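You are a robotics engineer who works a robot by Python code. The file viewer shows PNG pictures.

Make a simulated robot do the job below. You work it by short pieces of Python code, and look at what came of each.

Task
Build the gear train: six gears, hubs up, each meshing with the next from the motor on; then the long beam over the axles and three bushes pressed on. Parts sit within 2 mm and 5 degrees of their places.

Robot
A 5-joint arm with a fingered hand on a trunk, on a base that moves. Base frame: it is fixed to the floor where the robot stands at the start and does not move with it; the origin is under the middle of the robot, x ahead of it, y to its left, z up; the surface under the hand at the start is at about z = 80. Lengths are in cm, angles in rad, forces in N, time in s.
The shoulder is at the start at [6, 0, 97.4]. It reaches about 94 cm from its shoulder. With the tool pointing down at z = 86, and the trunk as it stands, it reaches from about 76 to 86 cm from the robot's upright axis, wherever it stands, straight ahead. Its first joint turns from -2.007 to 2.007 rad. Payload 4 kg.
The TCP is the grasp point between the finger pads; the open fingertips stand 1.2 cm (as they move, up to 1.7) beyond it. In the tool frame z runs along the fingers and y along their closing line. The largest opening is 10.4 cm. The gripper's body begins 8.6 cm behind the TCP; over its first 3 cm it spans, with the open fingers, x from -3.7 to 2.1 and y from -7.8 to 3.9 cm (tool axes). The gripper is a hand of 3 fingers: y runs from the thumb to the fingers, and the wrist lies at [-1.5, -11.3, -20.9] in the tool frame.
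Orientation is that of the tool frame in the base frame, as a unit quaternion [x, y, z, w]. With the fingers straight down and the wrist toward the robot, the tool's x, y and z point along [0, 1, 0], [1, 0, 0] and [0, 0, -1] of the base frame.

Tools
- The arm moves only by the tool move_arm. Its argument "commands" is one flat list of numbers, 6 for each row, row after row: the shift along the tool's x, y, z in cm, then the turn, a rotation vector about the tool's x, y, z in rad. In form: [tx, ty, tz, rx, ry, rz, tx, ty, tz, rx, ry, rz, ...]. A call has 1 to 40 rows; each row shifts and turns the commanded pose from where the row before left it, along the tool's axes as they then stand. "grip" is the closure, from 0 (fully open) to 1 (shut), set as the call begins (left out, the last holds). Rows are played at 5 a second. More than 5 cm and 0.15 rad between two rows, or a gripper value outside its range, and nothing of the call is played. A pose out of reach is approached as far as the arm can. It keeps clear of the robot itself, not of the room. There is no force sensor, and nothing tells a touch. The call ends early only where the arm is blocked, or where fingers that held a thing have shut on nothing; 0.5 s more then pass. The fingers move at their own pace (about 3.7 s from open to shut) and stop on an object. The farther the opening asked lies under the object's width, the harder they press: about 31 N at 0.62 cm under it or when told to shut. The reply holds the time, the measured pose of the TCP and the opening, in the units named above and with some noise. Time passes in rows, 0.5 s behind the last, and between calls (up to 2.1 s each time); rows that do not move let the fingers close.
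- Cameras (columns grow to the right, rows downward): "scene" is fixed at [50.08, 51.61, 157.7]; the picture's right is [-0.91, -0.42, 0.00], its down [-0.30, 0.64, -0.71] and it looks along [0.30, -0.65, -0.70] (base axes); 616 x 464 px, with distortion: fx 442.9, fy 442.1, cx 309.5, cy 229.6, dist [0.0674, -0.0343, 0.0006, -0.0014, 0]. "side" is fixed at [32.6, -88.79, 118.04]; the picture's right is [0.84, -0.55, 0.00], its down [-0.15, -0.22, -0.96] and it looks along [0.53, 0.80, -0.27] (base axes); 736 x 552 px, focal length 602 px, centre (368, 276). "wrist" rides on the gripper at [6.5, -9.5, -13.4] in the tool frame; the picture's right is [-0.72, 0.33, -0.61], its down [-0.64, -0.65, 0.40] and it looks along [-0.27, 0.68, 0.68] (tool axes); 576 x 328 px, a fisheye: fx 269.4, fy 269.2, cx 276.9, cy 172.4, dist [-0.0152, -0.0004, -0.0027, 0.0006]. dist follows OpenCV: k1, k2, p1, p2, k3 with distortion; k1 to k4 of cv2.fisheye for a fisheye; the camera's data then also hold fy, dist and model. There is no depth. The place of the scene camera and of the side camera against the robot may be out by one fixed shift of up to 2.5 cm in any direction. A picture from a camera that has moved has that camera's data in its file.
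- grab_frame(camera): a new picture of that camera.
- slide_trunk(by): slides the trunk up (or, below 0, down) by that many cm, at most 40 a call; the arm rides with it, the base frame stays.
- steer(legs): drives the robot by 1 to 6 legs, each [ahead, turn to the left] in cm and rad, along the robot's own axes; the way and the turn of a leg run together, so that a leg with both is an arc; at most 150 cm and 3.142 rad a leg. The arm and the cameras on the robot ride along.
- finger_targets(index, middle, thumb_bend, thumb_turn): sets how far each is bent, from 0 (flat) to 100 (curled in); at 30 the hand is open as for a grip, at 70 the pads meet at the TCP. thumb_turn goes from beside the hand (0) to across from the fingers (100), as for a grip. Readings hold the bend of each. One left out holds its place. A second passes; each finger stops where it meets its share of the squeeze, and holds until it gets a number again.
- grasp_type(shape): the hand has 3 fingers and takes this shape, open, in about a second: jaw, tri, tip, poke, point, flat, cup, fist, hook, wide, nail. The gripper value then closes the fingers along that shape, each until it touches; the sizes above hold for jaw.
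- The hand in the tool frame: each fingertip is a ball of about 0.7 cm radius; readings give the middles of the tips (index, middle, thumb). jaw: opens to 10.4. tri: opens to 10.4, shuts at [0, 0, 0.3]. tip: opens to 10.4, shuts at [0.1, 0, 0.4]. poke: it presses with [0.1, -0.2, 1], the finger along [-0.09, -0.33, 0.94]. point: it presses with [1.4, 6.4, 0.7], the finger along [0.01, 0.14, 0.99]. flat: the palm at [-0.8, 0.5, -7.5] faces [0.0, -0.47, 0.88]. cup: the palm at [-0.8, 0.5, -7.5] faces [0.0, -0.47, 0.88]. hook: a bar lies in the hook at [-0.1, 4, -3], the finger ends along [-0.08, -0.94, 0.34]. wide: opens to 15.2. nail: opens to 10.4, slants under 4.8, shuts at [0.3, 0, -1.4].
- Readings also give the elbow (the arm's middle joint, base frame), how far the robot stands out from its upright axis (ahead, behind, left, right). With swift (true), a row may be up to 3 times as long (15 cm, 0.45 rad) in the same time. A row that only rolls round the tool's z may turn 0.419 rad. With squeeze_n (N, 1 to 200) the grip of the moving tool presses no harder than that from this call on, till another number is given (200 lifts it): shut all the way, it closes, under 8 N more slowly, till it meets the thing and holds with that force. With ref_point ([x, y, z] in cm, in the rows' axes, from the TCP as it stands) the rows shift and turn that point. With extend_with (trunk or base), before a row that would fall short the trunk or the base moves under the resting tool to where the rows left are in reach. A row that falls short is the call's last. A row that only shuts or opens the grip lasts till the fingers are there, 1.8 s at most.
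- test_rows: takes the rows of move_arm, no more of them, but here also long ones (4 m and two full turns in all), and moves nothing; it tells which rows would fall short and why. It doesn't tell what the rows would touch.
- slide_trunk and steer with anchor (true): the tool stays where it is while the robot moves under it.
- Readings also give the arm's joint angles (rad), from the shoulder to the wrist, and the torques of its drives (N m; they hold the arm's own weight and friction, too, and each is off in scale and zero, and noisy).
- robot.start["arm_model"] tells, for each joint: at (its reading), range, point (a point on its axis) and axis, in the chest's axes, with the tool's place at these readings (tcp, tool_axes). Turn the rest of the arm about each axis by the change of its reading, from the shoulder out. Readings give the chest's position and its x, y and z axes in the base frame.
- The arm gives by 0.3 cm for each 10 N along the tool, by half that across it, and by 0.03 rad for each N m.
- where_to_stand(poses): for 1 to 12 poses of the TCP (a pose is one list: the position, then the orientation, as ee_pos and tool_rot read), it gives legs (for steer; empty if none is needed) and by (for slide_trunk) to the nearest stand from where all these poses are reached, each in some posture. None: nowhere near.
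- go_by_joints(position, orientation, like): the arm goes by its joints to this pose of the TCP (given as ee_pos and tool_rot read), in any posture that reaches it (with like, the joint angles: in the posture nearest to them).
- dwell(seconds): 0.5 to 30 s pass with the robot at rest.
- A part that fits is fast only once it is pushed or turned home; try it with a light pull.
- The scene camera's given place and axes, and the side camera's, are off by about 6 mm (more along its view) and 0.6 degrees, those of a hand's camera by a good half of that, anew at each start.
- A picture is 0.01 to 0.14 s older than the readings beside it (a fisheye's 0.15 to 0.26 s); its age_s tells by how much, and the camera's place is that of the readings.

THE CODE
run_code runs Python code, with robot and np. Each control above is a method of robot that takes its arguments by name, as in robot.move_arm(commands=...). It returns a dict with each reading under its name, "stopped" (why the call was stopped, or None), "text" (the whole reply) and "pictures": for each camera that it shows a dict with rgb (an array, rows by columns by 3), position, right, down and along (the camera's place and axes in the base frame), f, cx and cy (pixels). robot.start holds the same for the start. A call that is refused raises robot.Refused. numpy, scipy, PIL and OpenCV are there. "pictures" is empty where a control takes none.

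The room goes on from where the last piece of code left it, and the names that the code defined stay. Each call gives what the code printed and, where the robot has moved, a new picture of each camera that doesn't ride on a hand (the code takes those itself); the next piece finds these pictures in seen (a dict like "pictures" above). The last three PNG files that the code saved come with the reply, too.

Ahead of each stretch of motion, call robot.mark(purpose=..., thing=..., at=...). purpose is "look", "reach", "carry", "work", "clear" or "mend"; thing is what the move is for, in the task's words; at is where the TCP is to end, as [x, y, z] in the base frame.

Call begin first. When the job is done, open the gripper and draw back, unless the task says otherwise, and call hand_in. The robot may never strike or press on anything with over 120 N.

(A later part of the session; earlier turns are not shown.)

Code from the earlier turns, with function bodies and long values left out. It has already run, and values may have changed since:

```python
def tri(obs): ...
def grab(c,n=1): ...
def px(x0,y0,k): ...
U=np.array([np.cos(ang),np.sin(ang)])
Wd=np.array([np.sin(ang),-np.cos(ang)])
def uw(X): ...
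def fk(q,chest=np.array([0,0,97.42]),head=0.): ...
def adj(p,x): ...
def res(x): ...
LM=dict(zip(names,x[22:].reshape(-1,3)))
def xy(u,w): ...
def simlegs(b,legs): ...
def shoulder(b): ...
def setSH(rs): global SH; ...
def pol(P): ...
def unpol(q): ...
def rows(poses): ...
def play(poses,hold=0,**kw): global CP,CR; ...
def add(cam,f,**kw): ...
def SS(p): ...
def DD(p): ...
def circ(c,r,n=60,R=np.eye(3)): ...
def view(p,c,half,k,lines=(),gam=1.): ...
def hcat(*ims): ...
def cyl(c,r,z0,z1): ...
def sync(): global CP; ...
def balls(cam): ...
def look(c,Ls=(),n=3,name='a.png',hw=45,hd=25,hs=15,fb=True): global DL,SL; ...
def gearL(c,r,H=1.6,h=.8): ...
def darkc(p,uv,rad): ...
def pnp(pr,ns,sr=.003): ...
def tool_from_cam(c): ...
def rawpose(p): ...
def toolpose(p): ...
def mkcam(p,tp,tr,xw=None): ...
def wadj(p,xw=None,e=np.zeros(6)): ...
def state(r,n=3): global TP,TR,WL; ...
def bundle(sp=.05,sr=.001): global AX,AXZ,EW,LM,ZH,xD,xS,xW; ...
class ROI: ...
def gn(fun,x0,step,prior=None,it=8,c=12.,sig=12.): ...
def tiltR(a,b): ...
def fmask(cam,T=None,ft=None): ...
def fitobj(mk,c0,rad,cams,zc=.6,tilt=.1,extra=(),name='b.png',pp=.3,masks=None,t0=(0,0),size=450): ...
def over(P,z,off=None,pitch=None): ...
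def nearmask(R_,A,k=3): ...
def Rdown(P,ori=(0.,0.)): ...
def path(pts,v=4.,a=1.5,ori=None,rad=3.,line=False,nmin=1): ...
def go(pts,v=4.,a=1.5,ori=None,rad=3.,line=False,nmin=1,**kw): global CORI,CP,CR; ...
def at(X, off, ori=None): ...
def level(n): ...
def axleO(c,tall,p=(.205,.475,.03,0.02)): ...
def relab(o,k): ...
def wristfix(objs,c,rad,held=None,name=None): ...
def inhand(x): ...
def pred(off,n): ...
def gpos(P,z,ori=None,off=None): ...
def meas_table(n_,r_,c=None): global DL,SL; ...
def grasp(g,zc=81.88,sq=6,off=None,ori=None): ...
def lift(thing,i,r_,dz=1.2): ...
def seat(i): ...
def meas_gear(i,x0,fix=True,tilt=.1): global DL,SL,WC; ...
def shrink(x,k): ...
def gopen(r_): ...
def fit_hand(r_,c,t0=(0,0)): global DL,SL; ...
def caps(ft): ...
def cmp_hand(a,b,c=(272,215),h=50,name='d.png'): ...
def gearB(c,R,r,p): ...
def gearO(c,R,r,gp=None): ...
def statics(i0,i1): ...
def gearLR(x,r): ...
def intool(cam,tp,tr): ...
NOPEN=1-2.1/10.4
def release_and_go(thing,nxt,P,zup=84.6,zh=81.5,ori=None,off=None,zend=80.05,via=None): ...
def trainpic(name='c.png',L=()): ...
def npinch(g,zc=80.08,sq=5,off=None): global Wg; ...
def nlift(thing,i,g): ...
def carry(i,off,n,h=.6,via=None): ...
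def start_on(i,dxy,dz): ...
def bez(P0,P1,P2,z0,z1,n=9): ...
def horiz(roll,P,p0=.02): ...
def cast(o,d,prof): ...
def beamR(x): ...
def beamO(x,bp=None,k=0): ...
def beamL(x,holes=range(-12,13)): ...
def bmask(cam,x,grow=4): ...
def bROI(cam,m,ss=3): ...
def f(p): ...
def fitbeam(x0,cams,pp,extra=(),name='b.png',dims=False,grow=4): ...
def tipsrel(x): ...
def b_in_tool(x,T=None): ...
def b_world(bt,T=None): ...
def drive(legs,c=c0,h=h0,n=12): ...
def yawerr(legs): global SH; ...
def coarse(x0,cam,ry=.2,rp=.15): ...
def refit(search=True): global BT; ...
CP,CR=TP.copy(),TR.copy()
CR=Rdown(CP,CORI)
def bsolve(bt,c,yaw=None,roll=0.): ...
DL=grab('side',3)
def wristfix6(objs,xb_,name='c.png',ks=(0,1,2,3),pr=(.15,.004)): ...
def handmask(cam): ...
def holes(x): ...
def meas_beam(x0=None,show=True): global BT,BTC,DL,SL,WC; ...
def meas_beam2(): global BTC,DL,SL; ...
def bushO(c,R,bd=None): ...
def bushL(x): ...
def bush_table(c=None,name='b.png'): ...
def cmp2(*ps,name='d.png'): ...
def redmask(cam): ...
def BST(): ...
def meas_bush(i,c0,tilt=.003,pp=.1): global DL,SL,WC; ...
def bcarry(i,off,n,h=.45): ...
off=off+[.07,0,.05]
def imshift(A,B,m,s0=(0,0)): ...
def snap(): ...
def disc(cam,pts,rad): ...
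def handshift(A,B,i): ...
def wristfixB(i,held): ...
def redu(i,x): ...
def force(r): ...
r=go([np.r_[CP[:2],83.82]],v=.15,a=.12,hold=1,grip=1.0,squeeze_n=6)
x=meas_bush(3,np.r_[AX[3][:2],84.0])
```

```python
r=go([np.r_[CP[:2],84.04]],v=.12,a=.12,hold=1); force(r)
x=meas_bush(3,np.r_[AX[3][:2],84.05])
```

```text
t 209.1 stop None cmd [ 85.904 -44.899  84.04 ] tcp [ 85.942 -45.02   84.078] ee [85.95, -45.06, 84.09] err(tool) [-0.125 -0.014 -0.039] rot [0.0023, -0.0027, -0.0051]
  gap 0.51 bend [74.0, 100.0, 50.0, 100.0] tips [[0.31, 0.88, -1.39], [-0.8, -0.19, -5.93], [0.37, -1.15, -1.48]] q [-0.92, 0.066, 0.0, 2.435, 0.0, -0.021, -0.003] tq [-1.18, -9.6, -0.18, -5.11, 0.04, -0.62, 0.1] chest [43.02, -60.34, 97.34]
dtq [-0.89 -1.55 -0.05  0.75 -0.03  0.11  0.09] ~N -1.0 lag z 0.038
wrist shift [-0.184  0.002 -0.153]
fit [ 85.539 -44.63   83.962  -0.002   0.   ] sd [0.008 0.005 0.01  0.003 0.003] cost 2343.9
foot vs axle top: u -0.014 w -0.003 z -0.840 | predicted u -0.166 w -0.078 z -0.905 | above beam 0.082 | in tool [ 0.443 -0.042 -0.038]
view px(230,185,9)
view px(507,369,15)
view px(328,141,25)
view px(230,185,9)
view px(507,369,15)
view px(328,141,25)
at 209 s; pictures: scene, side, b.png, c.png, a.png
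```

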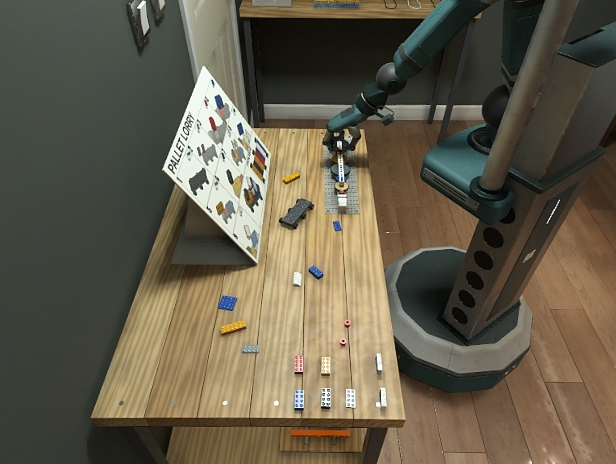

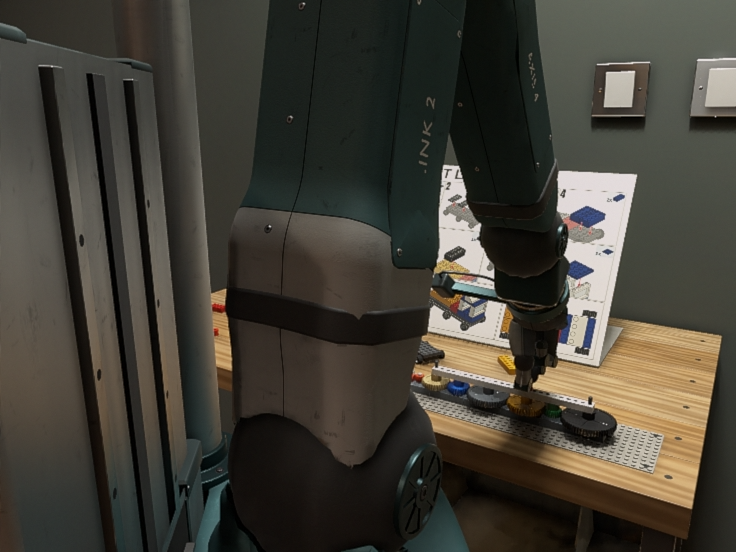

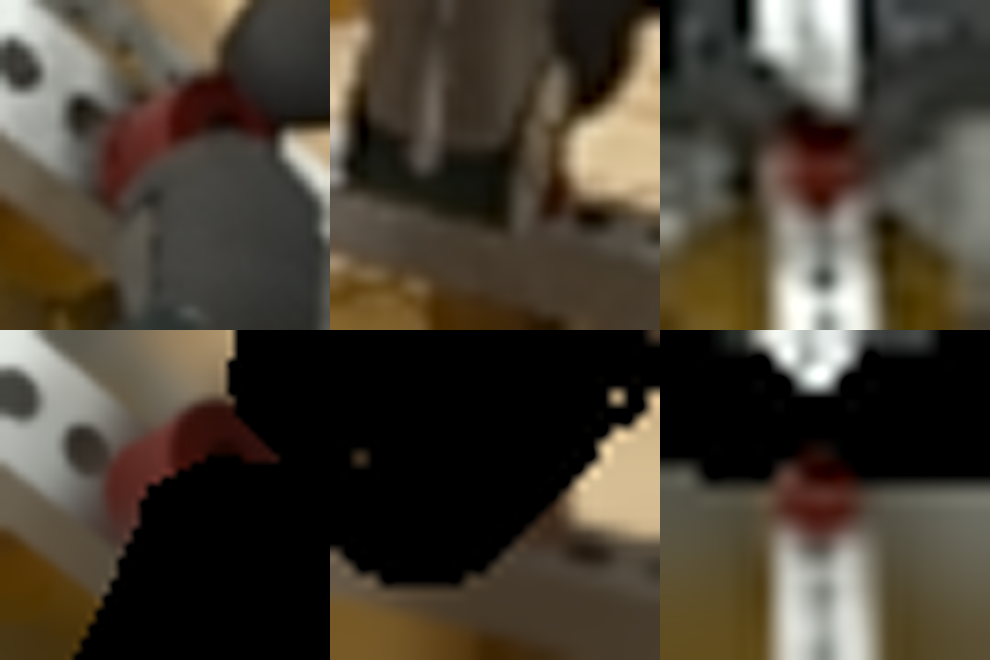

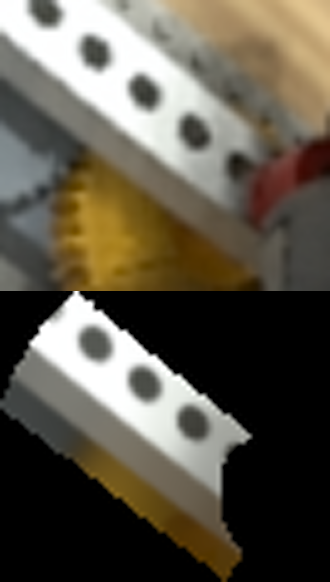

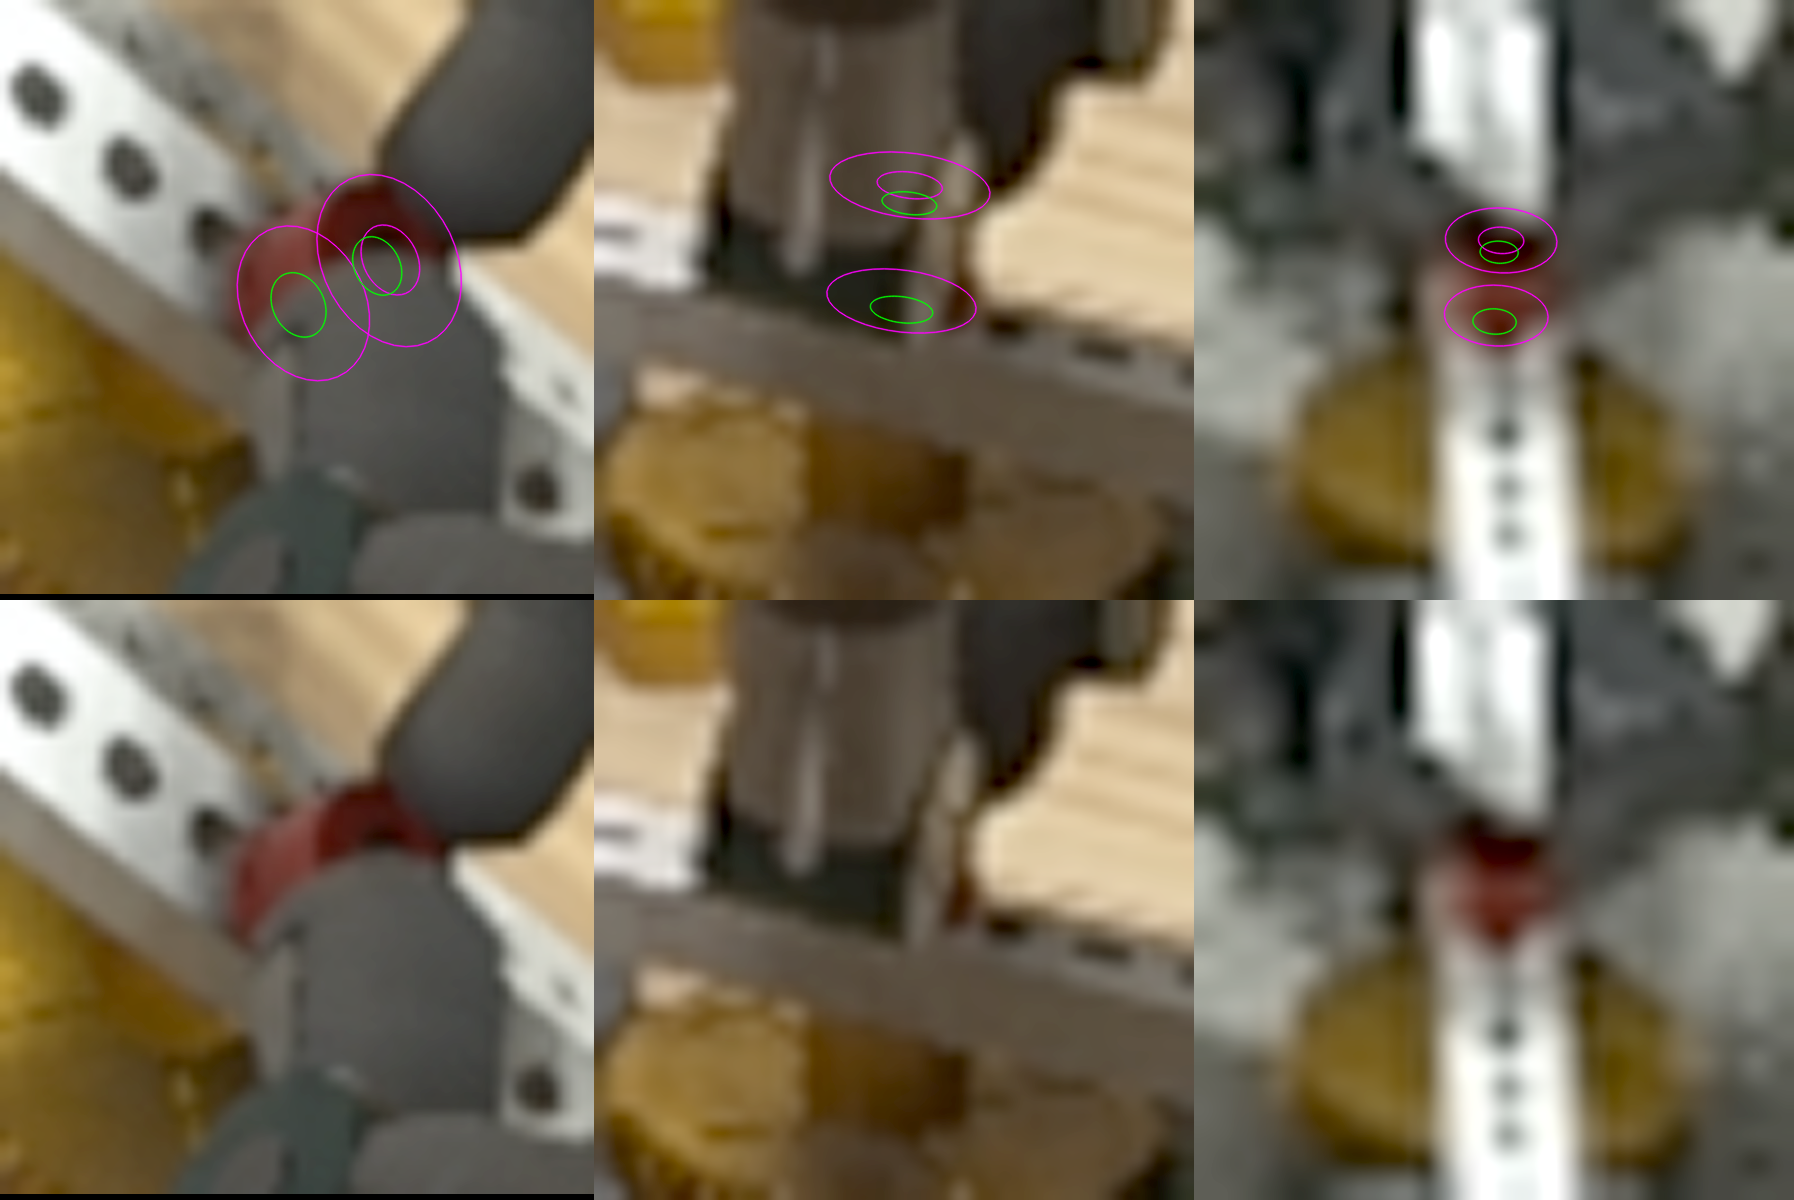

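```python
T=CP+np.r_[-.05*Wd,0]; T[2]=83.3
r=play([(CP.copy(),CR.copy())]+path([T],v=.3,a=.2),grip=1-1.8/10.4,squeeze_n=20); TQ0=np.array(r['joint torques'])
x=meas_bush(3,np.r_[AX[3][:2],83.9])
r=play([],hold=3,grip=1.0,squeeze_n=5); force(r)
r=go([CP+[0,0,.25]],v=.1,a=.1,hold=1); force(r)
x=meas_bush(3,np.r_[AX[3][:2],84.0])
```

```text
t 211.1 stop None cmd [ 85.883 -44.854  83.3  ] tcp [ 85.87  -44.935  83.384] ee [85.88, -44.96, 83.39] err(tool) [-0.068 -0.043 -0.085] rot [0.0005, -0.0029, -0.0053]
  gap 1.83 bend [72.0, 93.0, 50.0, 100.0] tips [[0.21, 1.56, -1.31], [-0.8, -0.36, -4.86], [0.36, -1.66, -1.58]] q [-0.922, 0.084, 0.0, 2.443, 0.0, -0.049, -0.003] tq [-0.2, -8.68, -0.1, -5.31, 0.05, -0.76, 0.04] chest [42.99, -60.34, 97.35]
wrist shift [-0.139  0.004 -0.124]
fit [ 85.541 -44.596  83.915   0.001   0.002] sd [0.009 0.004 0.009 0.003 0.003] cost 2676.8
foot vs axle top: u 0.002 w -0.033 z -0.888 | predicted u -0.125 w -0.062 z -1.026 | above beam 0.035 | in tool [ 0.382 -0.025 -0.656]
view px(237,183,9)
view px(507,369,15)
view px(328,141,25)
view px(237,183,9)
view px(507,369,15)
view px(328,141,25)
t 212.8 stop None cmd [ 85.883 -44.854  83.3  ] tcp [ 85.922 -44.927  83.351] ee [85.93, -44.94, 83.36] err(tool) [-0.082  0.007 -0.051] rot [0.0009, -0.0028, -0.0045]
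  gap 0.8 bend [74.0, 99.0, 50.0, 100.0] tips [[0.26, 1.0, -1.48], [-0.84, -0.34, -5.58], [0.34, -1.26, -1.66]] q [-0.92, 0.086, 0.0, 2.442, 0.0, -0.049, -0.003] tq [-0.29, -8.71, -0.13, -4.75, 0.09, -0.37, -0.01] chest [43.0, -60.33, 97.35]
dtq [-0.09 -0.03 -0.03  0.56  0.04  0.39 -0.05] ~N 0.6 lag z 0.051
t 213.9 stop None cmd [ 85.883 -44.854  83.55 ] tcp [ 85.895 -44.992  83.418] ee [85.9, -45.03, 83.39] err(tool) [-0.131 -0.048  0.131] rot [0.0005, -0.0032, -0.0041]
  gap 0.77 bend [74.0, 99.0, 50.0, 100.0] tips [[0.26, 1.0, -1.48], [-0.79, -0.25, -5.75], [0.34, -1.26, -1.66]] q [-0.92, 0.082, 0.0, 2.44, 0.0, -0.044, -0.003] tq [-0.1, -10.28, -0.15, -6.45, 0.06, -1.12, 0.02] chest [43.0, -60.33, 97.34]
dtq [ 0.1  -1.6  -0.05 -1.14  0.01 -0.36 -0.02] ~N -3.3 lag z -0.132
wrist shift [-0.1    0.087 -0.099]
fit [ 85.48  -44.545  84.011   0.001   0.003] sd [0.01  0.008 0.011 0.003 0.003] cost 2320.6
foot vs axle top: u -0.032 w -0.105 z -0.792 | predicted u -0.055 w -0.120 z -0.901 | above beam 0.131 | in tool [ 0.456 -0.129 -0.695]
view px(236,183,9)
view px(506,368,15)
view px(328,141,25)
view px(236,183,9)
view px(506,368,15)
view px(328,141,25)
at 214 s; pictures: scene, side, b.png, c.png, a.png
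```

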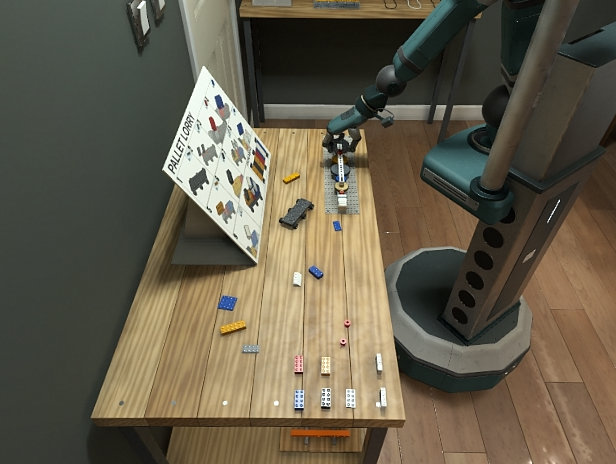

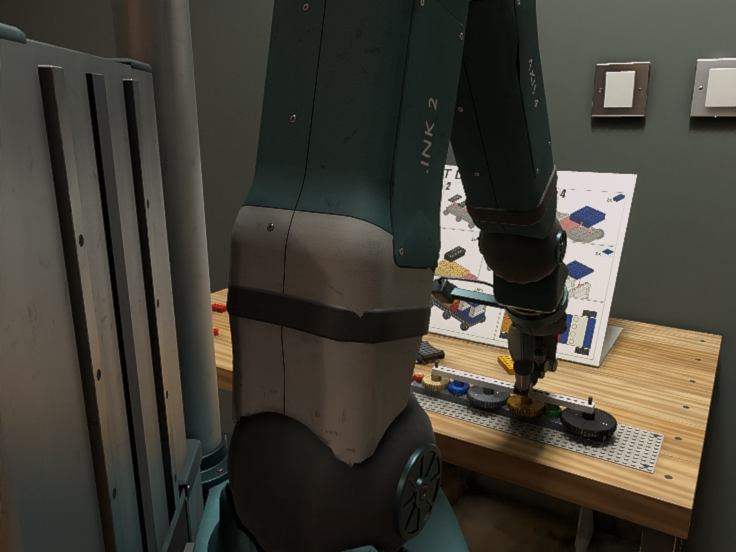

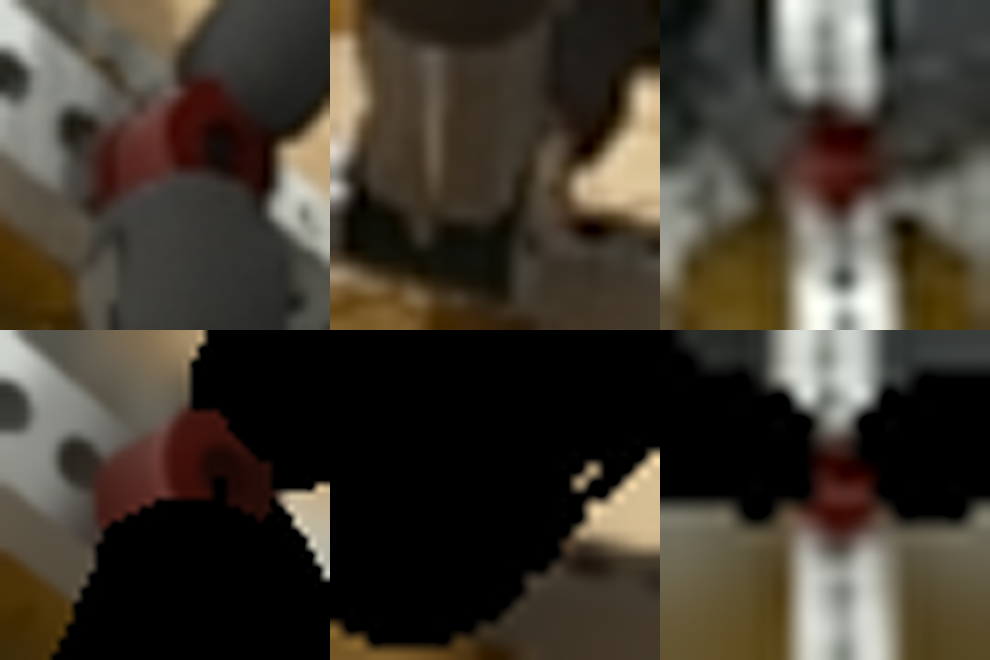

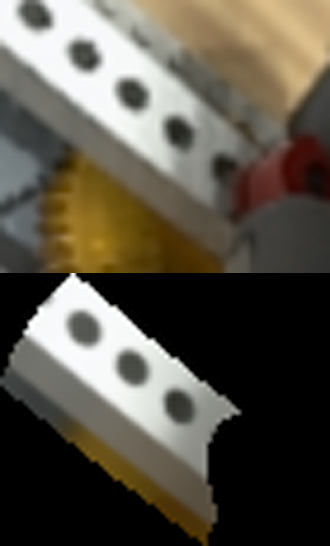

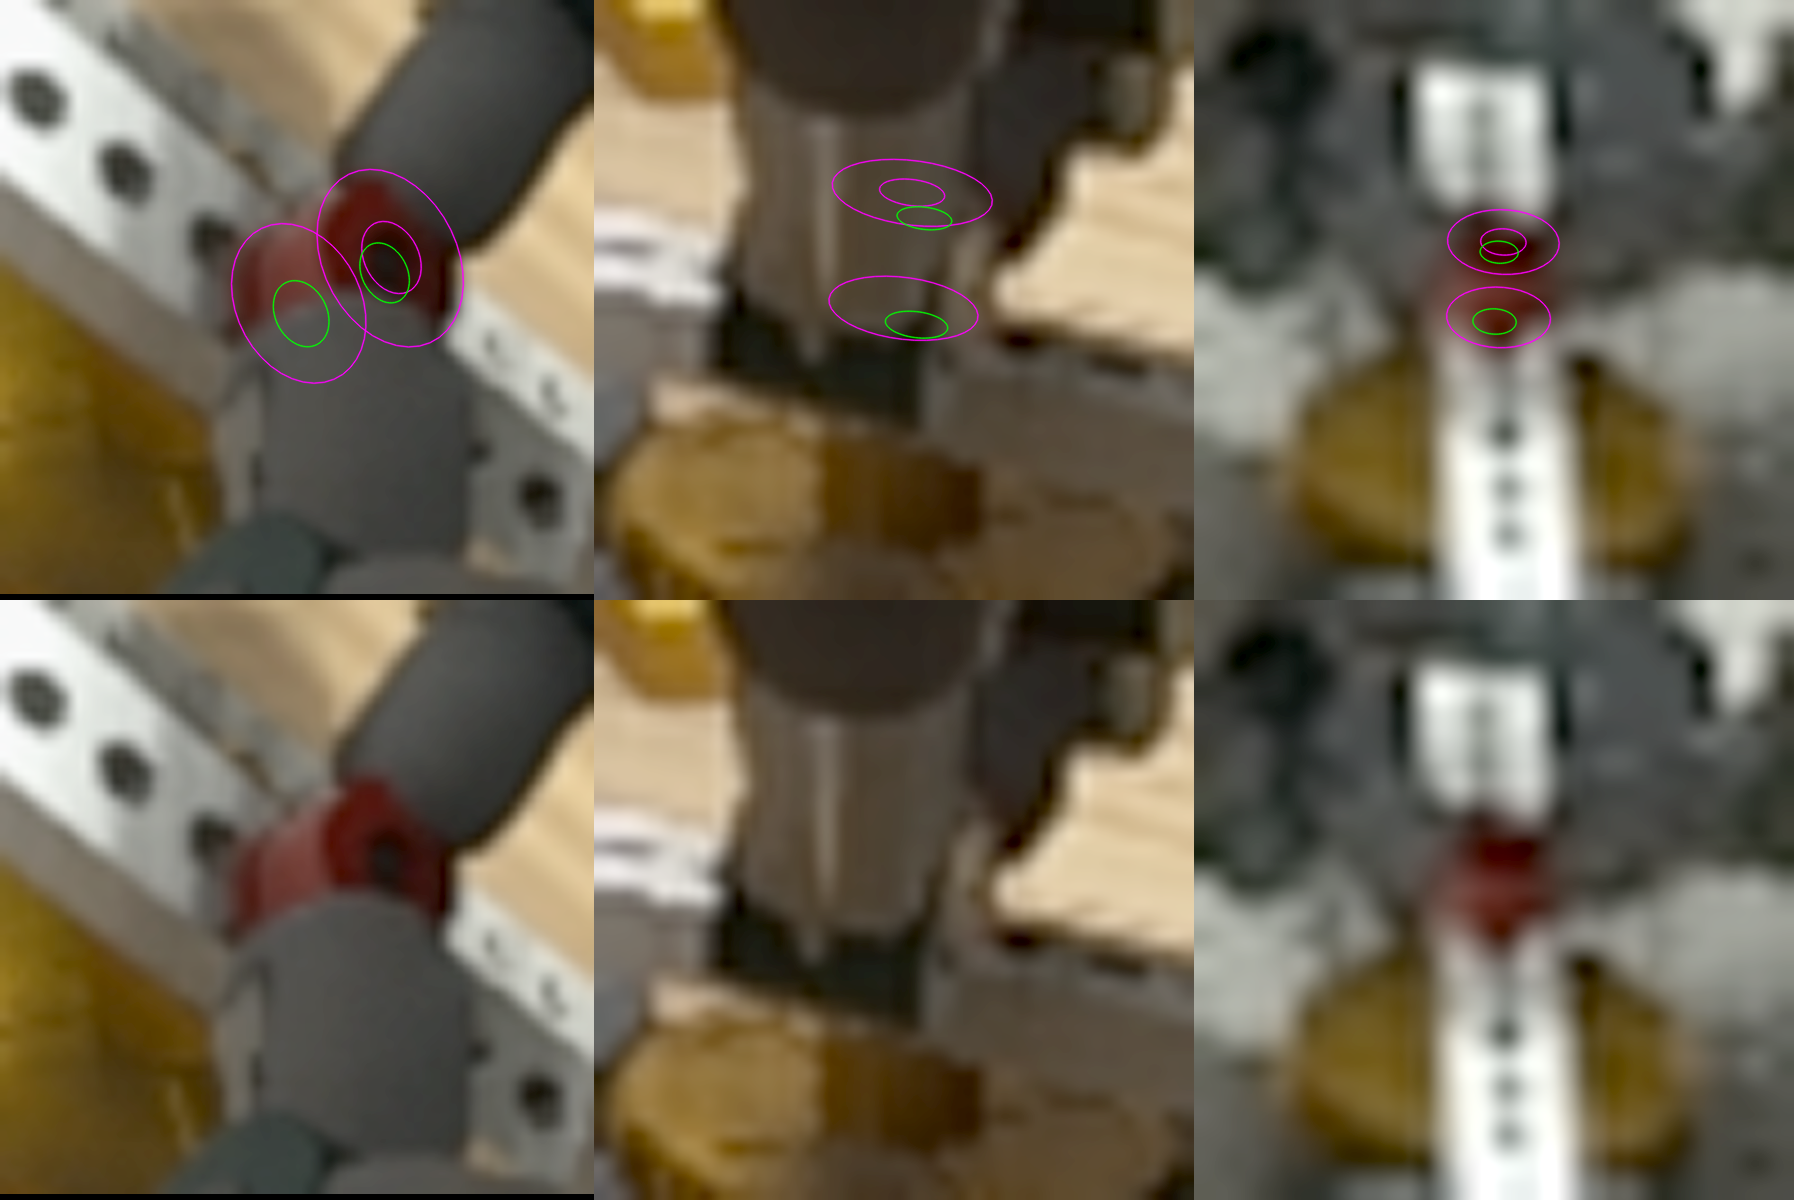

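```python
def brelease_go(thing,nxt,P,ori,off=np.array([.28,-.1,-1.0])):
    robot.mark(purpose='clear',thing=thing,at=[CP[0],CP[1],85.2])
    r=play([(CP.copy(),CR.copy())]+path([[CP[0],CP[1],85.2]],v=1.,a=.4),grip=NOPEN,squeeze_n=5)
    if r['stopped']: return
    T=at(np.r_[P[:2],82.],off,ori); robot.mark(purpose='reach',thing=nxt,at=[T[0],T[1],79.6])
    d=T-CP; d[2]=0; d/=np.linalg.norm(d)
    go([CP+d*1.5+[0,0,1.4],T-d*1.+[0,0,3.],T],v=3.5,a=1.,rad=2.5,ori=ori,hold=3,line=True)
ORI2=(horiz(.13,LM['b2']),.13)
brelease_go('first bush','second bush',LM['b2'],ORI2)
g=bush_table(np.r_[LM['b2'][:2]+[.05,.12],80.02]); print('b3 in tool',TR.T@(LM['b3']-TP))
look(g+[0,0,.5],bushL(g),hw=60,hd=25,hs=25); trainpic()
```

```text
t 216.0 stop None cmd [ 85.883 -44.854  85.2  ] tcp [ 85.842 -44.927  85.287] ee [85.84, -44.94, 85.28] err(tool) [-0.05  -0.066 -0.089] rot [-0.0007, -0.003, -0.0049]
  gap 2.08 bend [72.0, 93.0, 50.0, 100.0] tips [[0.35, 1.8, -1.27], [-0.84, -0.39, -4.73], [0.28, -1.85, -1.49]] q [-0.922, 0.033, 0.0, 2.426, 0.0, 0.017, -0.003] tq [-0.31, -8.58, -0.18, -5.77, 0.06, -0.63, 0.03] chest [42.98, -60.34, 97.35]
t 220.7 stop None cmd [64.517  3.838 80.983] tcp [64.481  3.8   81.071] ee [64.52, 3.72, 81.08] err(tool) [ 0.027 -0.047 -0.087] rot [0.0039, 0.0018, -0.0016]
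  gap 2.08 bend [72.0, 93.0, 50.0, 100.0] tips [[0.35, 1.8, -1.27], [-0.84, -0.39, -4.73], [0.28, -1.85, -1.49]] q [-1.81, 0.761, 0.0, 1.436, 0.0, 0.278, 0.133] tq [-0.07, -20.01, -0.4, -6.96, 0.08, -0.75, 0.02] chest [42.99, -60.33, 97.35]
bush [64.414  3.87  80.02 ] cost 336 axis in tool [ 0.203  0.064 -1.387] foot in tool [0.001 0.024 1.055]
b3 in tool [2.417 3.591 0.341]
view px(203,163,5)
view px(190,306,12)
view px(321,298,12)
view px(392,352,8)
view px(392,352,8)
at 221 s; pictures: scene, side, b.png, a.png, c.png
```

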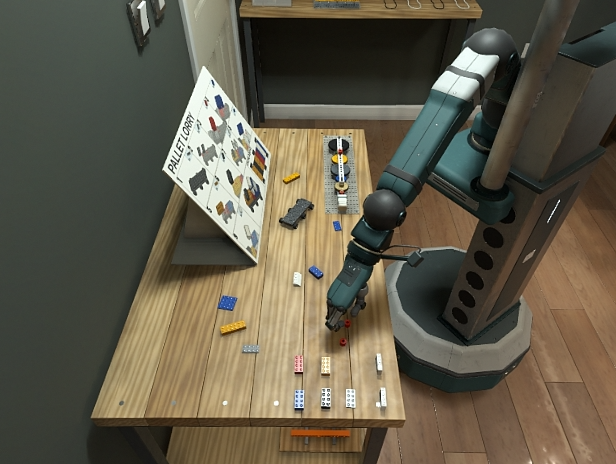

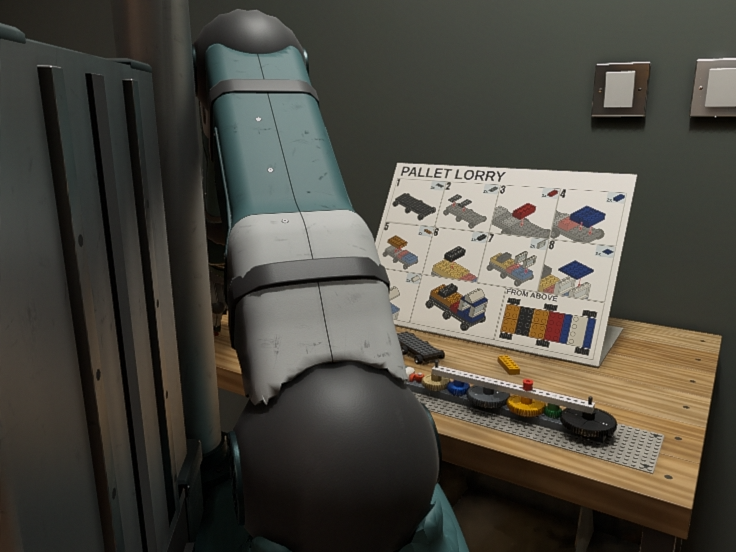

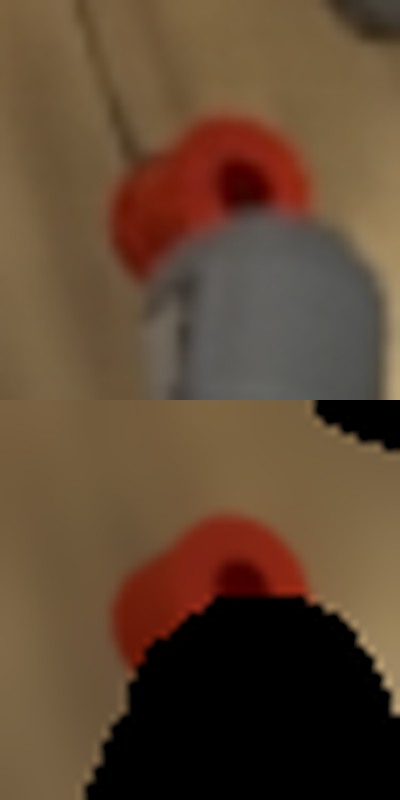

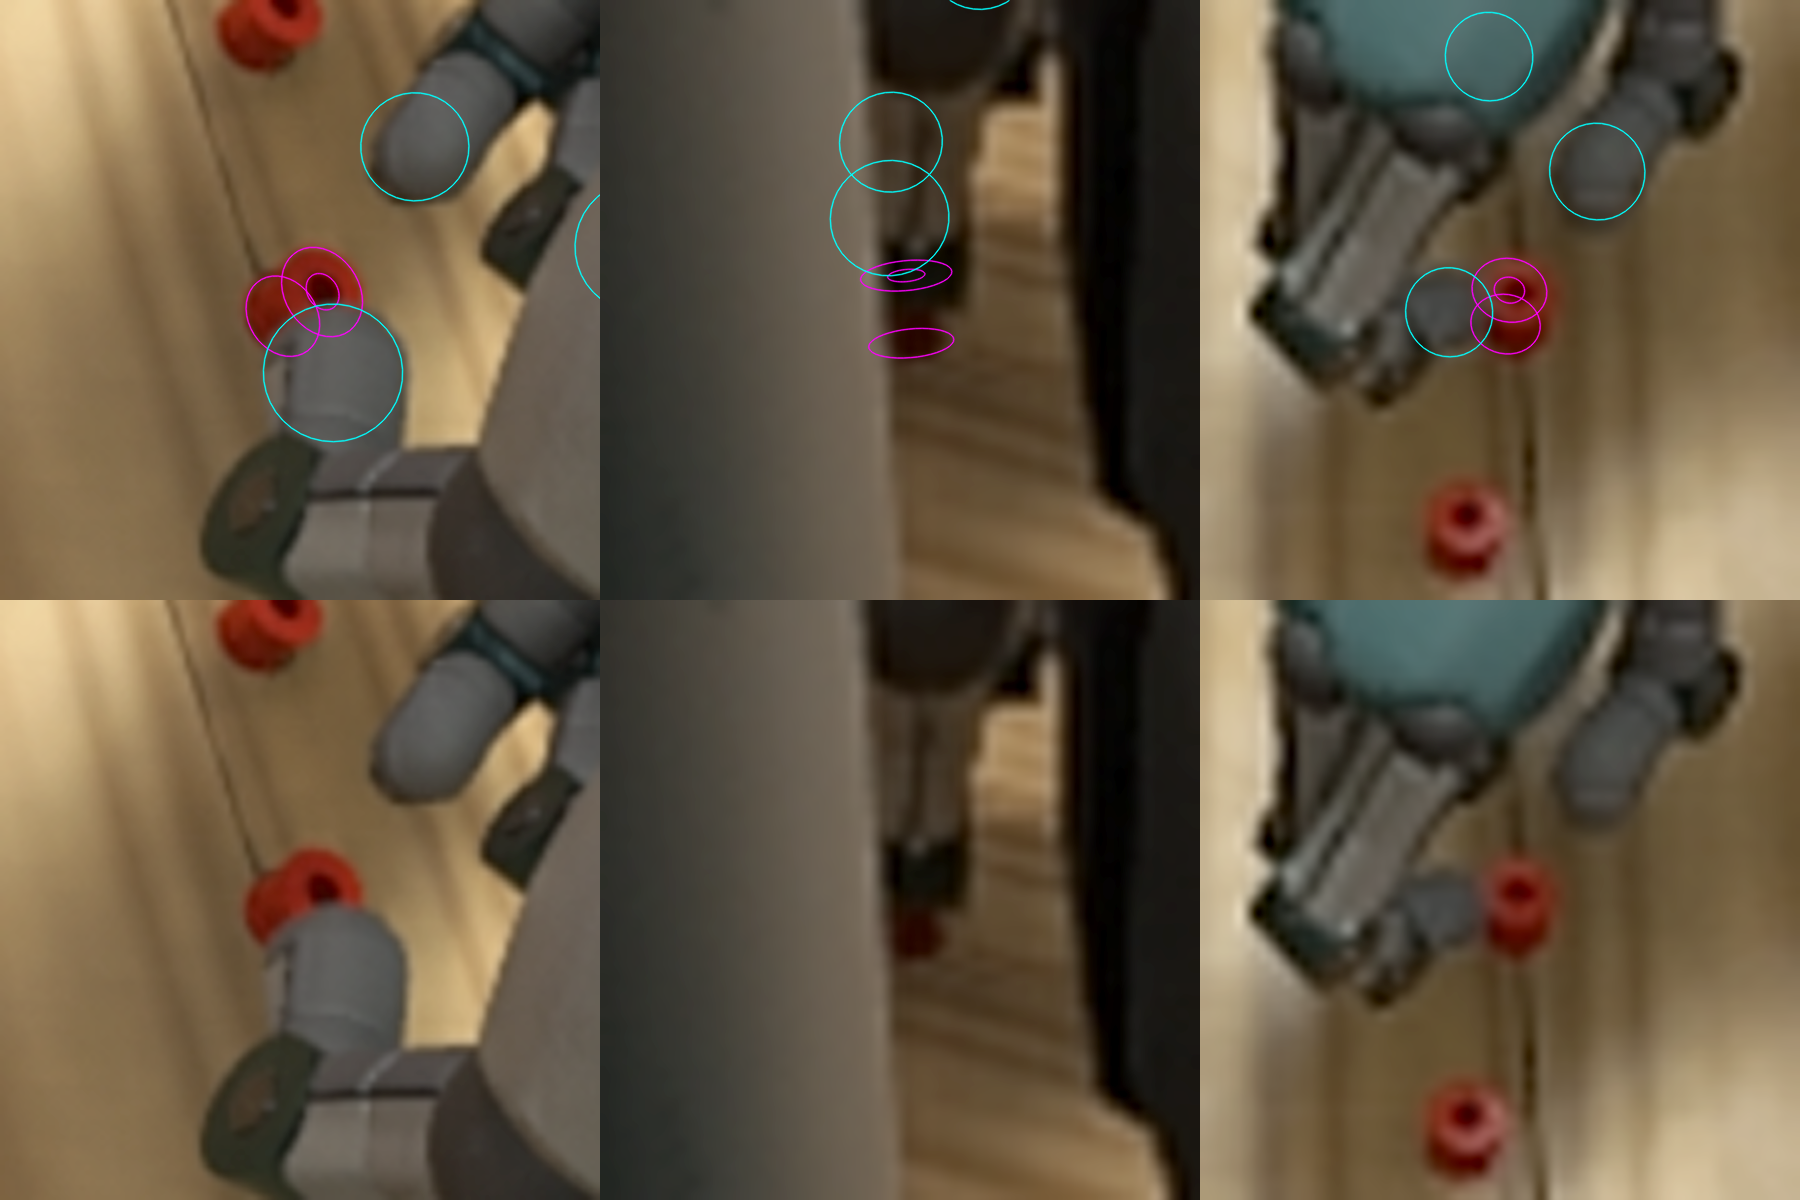

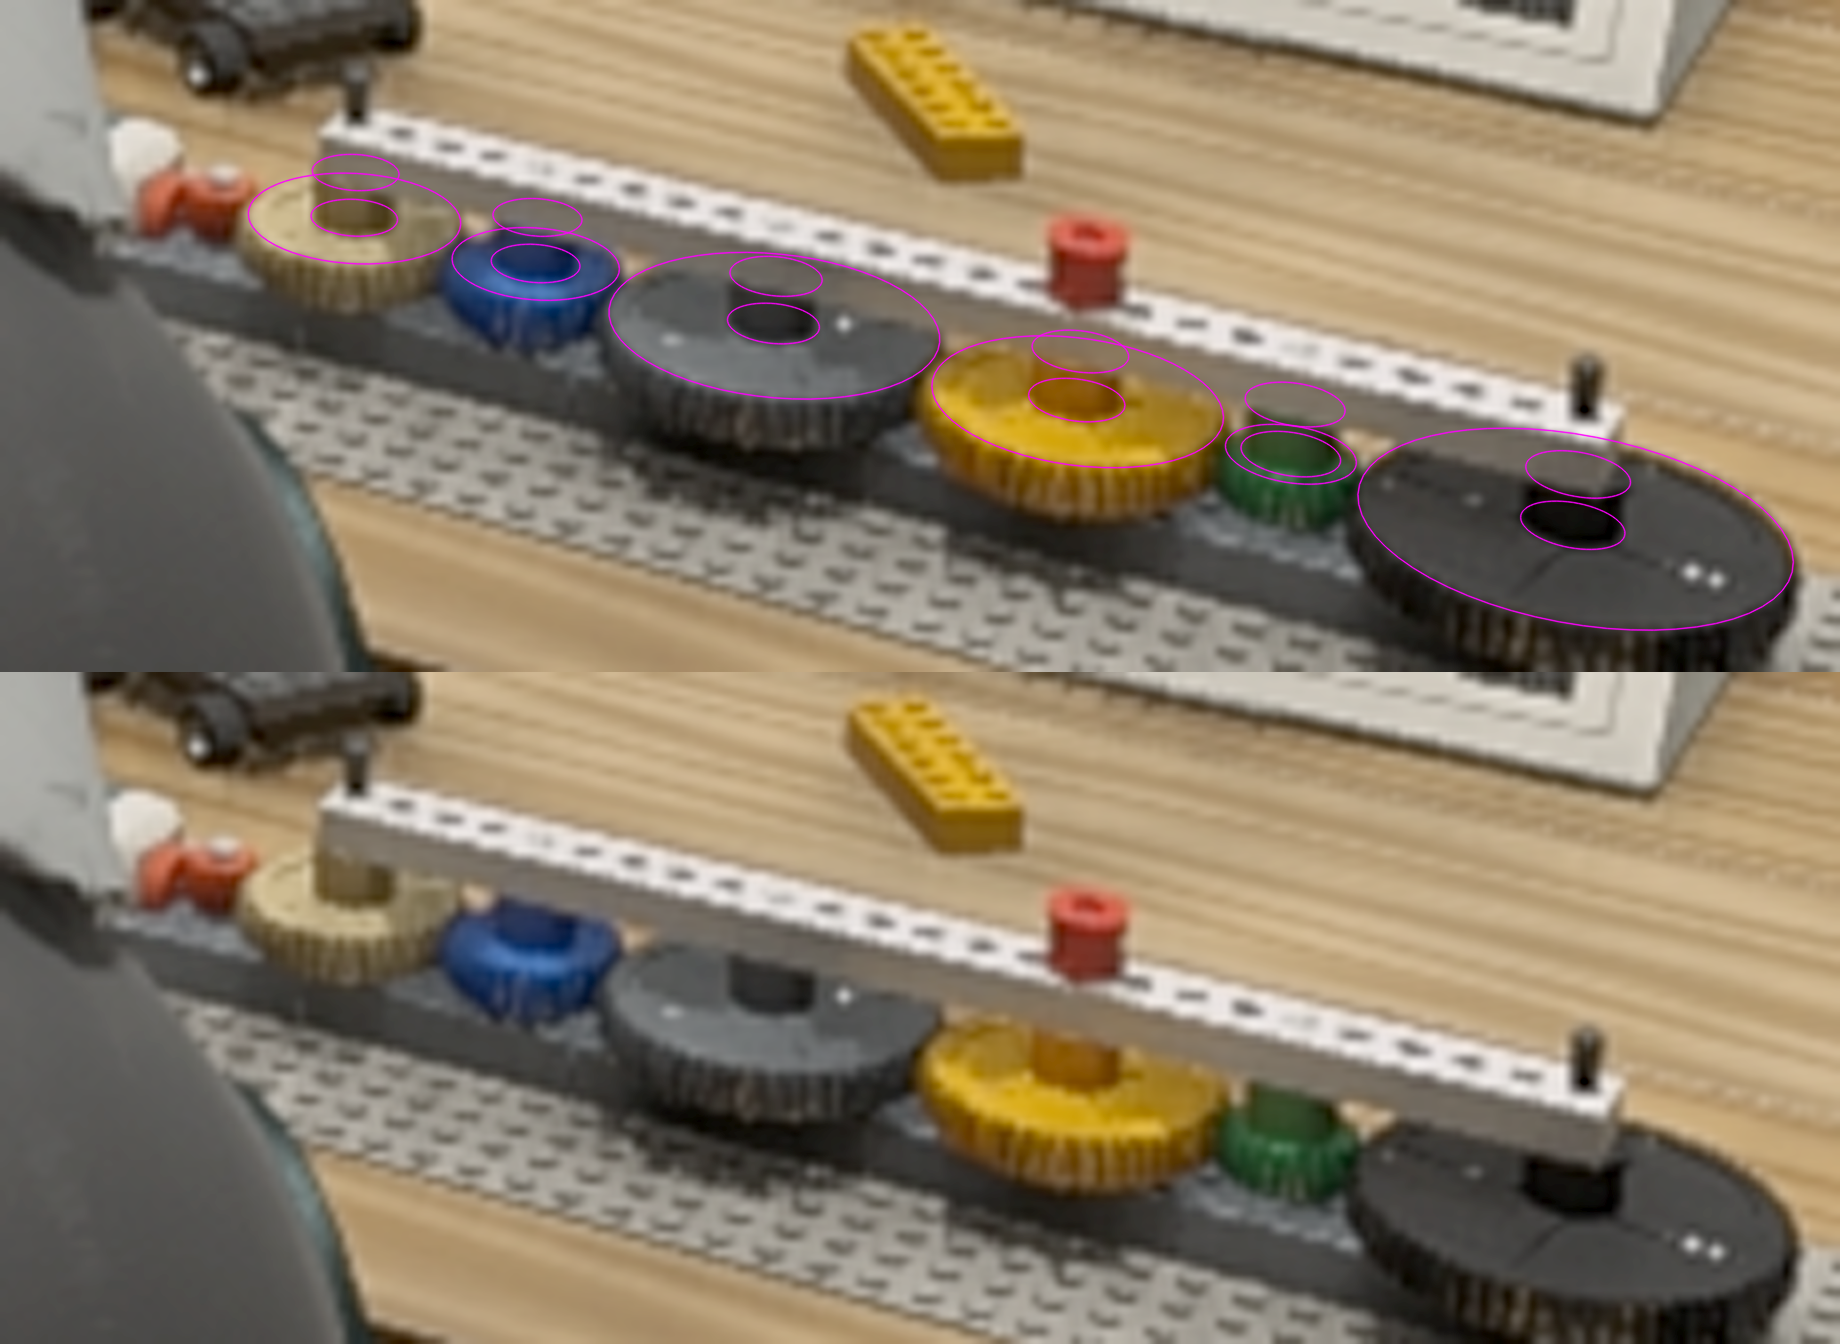

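```python
def bush_seat(i,name='c.png'):
    D=DD(DL); c=np.r_[AX[i][:2],83.92]; x=fitobj(lambda c,R:bushO(c,R),c,1.,[D],zc=.5,extra=BST(),tilt=.05,pp=[.01,.01,.3],size=400,masks=[np.zeros(D['rgb'].shape[:2],bool)],name=name); print('bush',i+1,'foot z',x[2].round(3),'dxy',x[:2]-AX[i][:2],'tilt deg',np.degrees(x[3:])); return x
DL=grab('side',6); bush_seat(3)
T=CP+CR@[-.03,.1,0]; T[2]=79.58
go([T],v=.5,a=.3,hold=1)
g=bush_table(g)
look(g+[0,0,.5],bushL(g),hw=40,hd=25,hs=15)
```

```text
fit [ 85.56  -44.624  83.976   0.031  -0.02 ] sd [0.008 0.007 0.008 0.01  0.011] cost 1439.4
bush 4 foot z 83.976 dxy [0.007 0.003] tilt deg [ 1.8   -1.145]
t 222.2 stop None cmd [64.581  3.92  79.58 ] tcp [64.493  3.76  79.495] ee [64.47, 3.72, 79.48] err(tool) [ 0.017 -0.183  0.083] rot [0.0043, 0.0004, -0.0008]
  gap 2.08 bend [72.0, 93.0, 50.0, 100.0] tips [[0.35, 1.8, -1.27], [-0.84, -0.39, -4.73], [0.28, -1.85, -1.49]] q [-1.808, 0.785, 0.0, 1.442, 0.0, 0.248, 0.131] tq [-0.45, -19.69, -0.15, -7.08, 0.03, -0.66, 0.0] chest [42.99, -60.32, 97.35]
bush [64.256  3.844 80.02 ] cost 439 axis in tool [ 0.364  0.014 -1.375] foot in tool [ 0.293  0.    -0.503]
view px(234,174,7)
view px(189,307,12)
view px(332,308,20)
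at 222 s; pictures: scene, side, c.png, b.png, a.png
```

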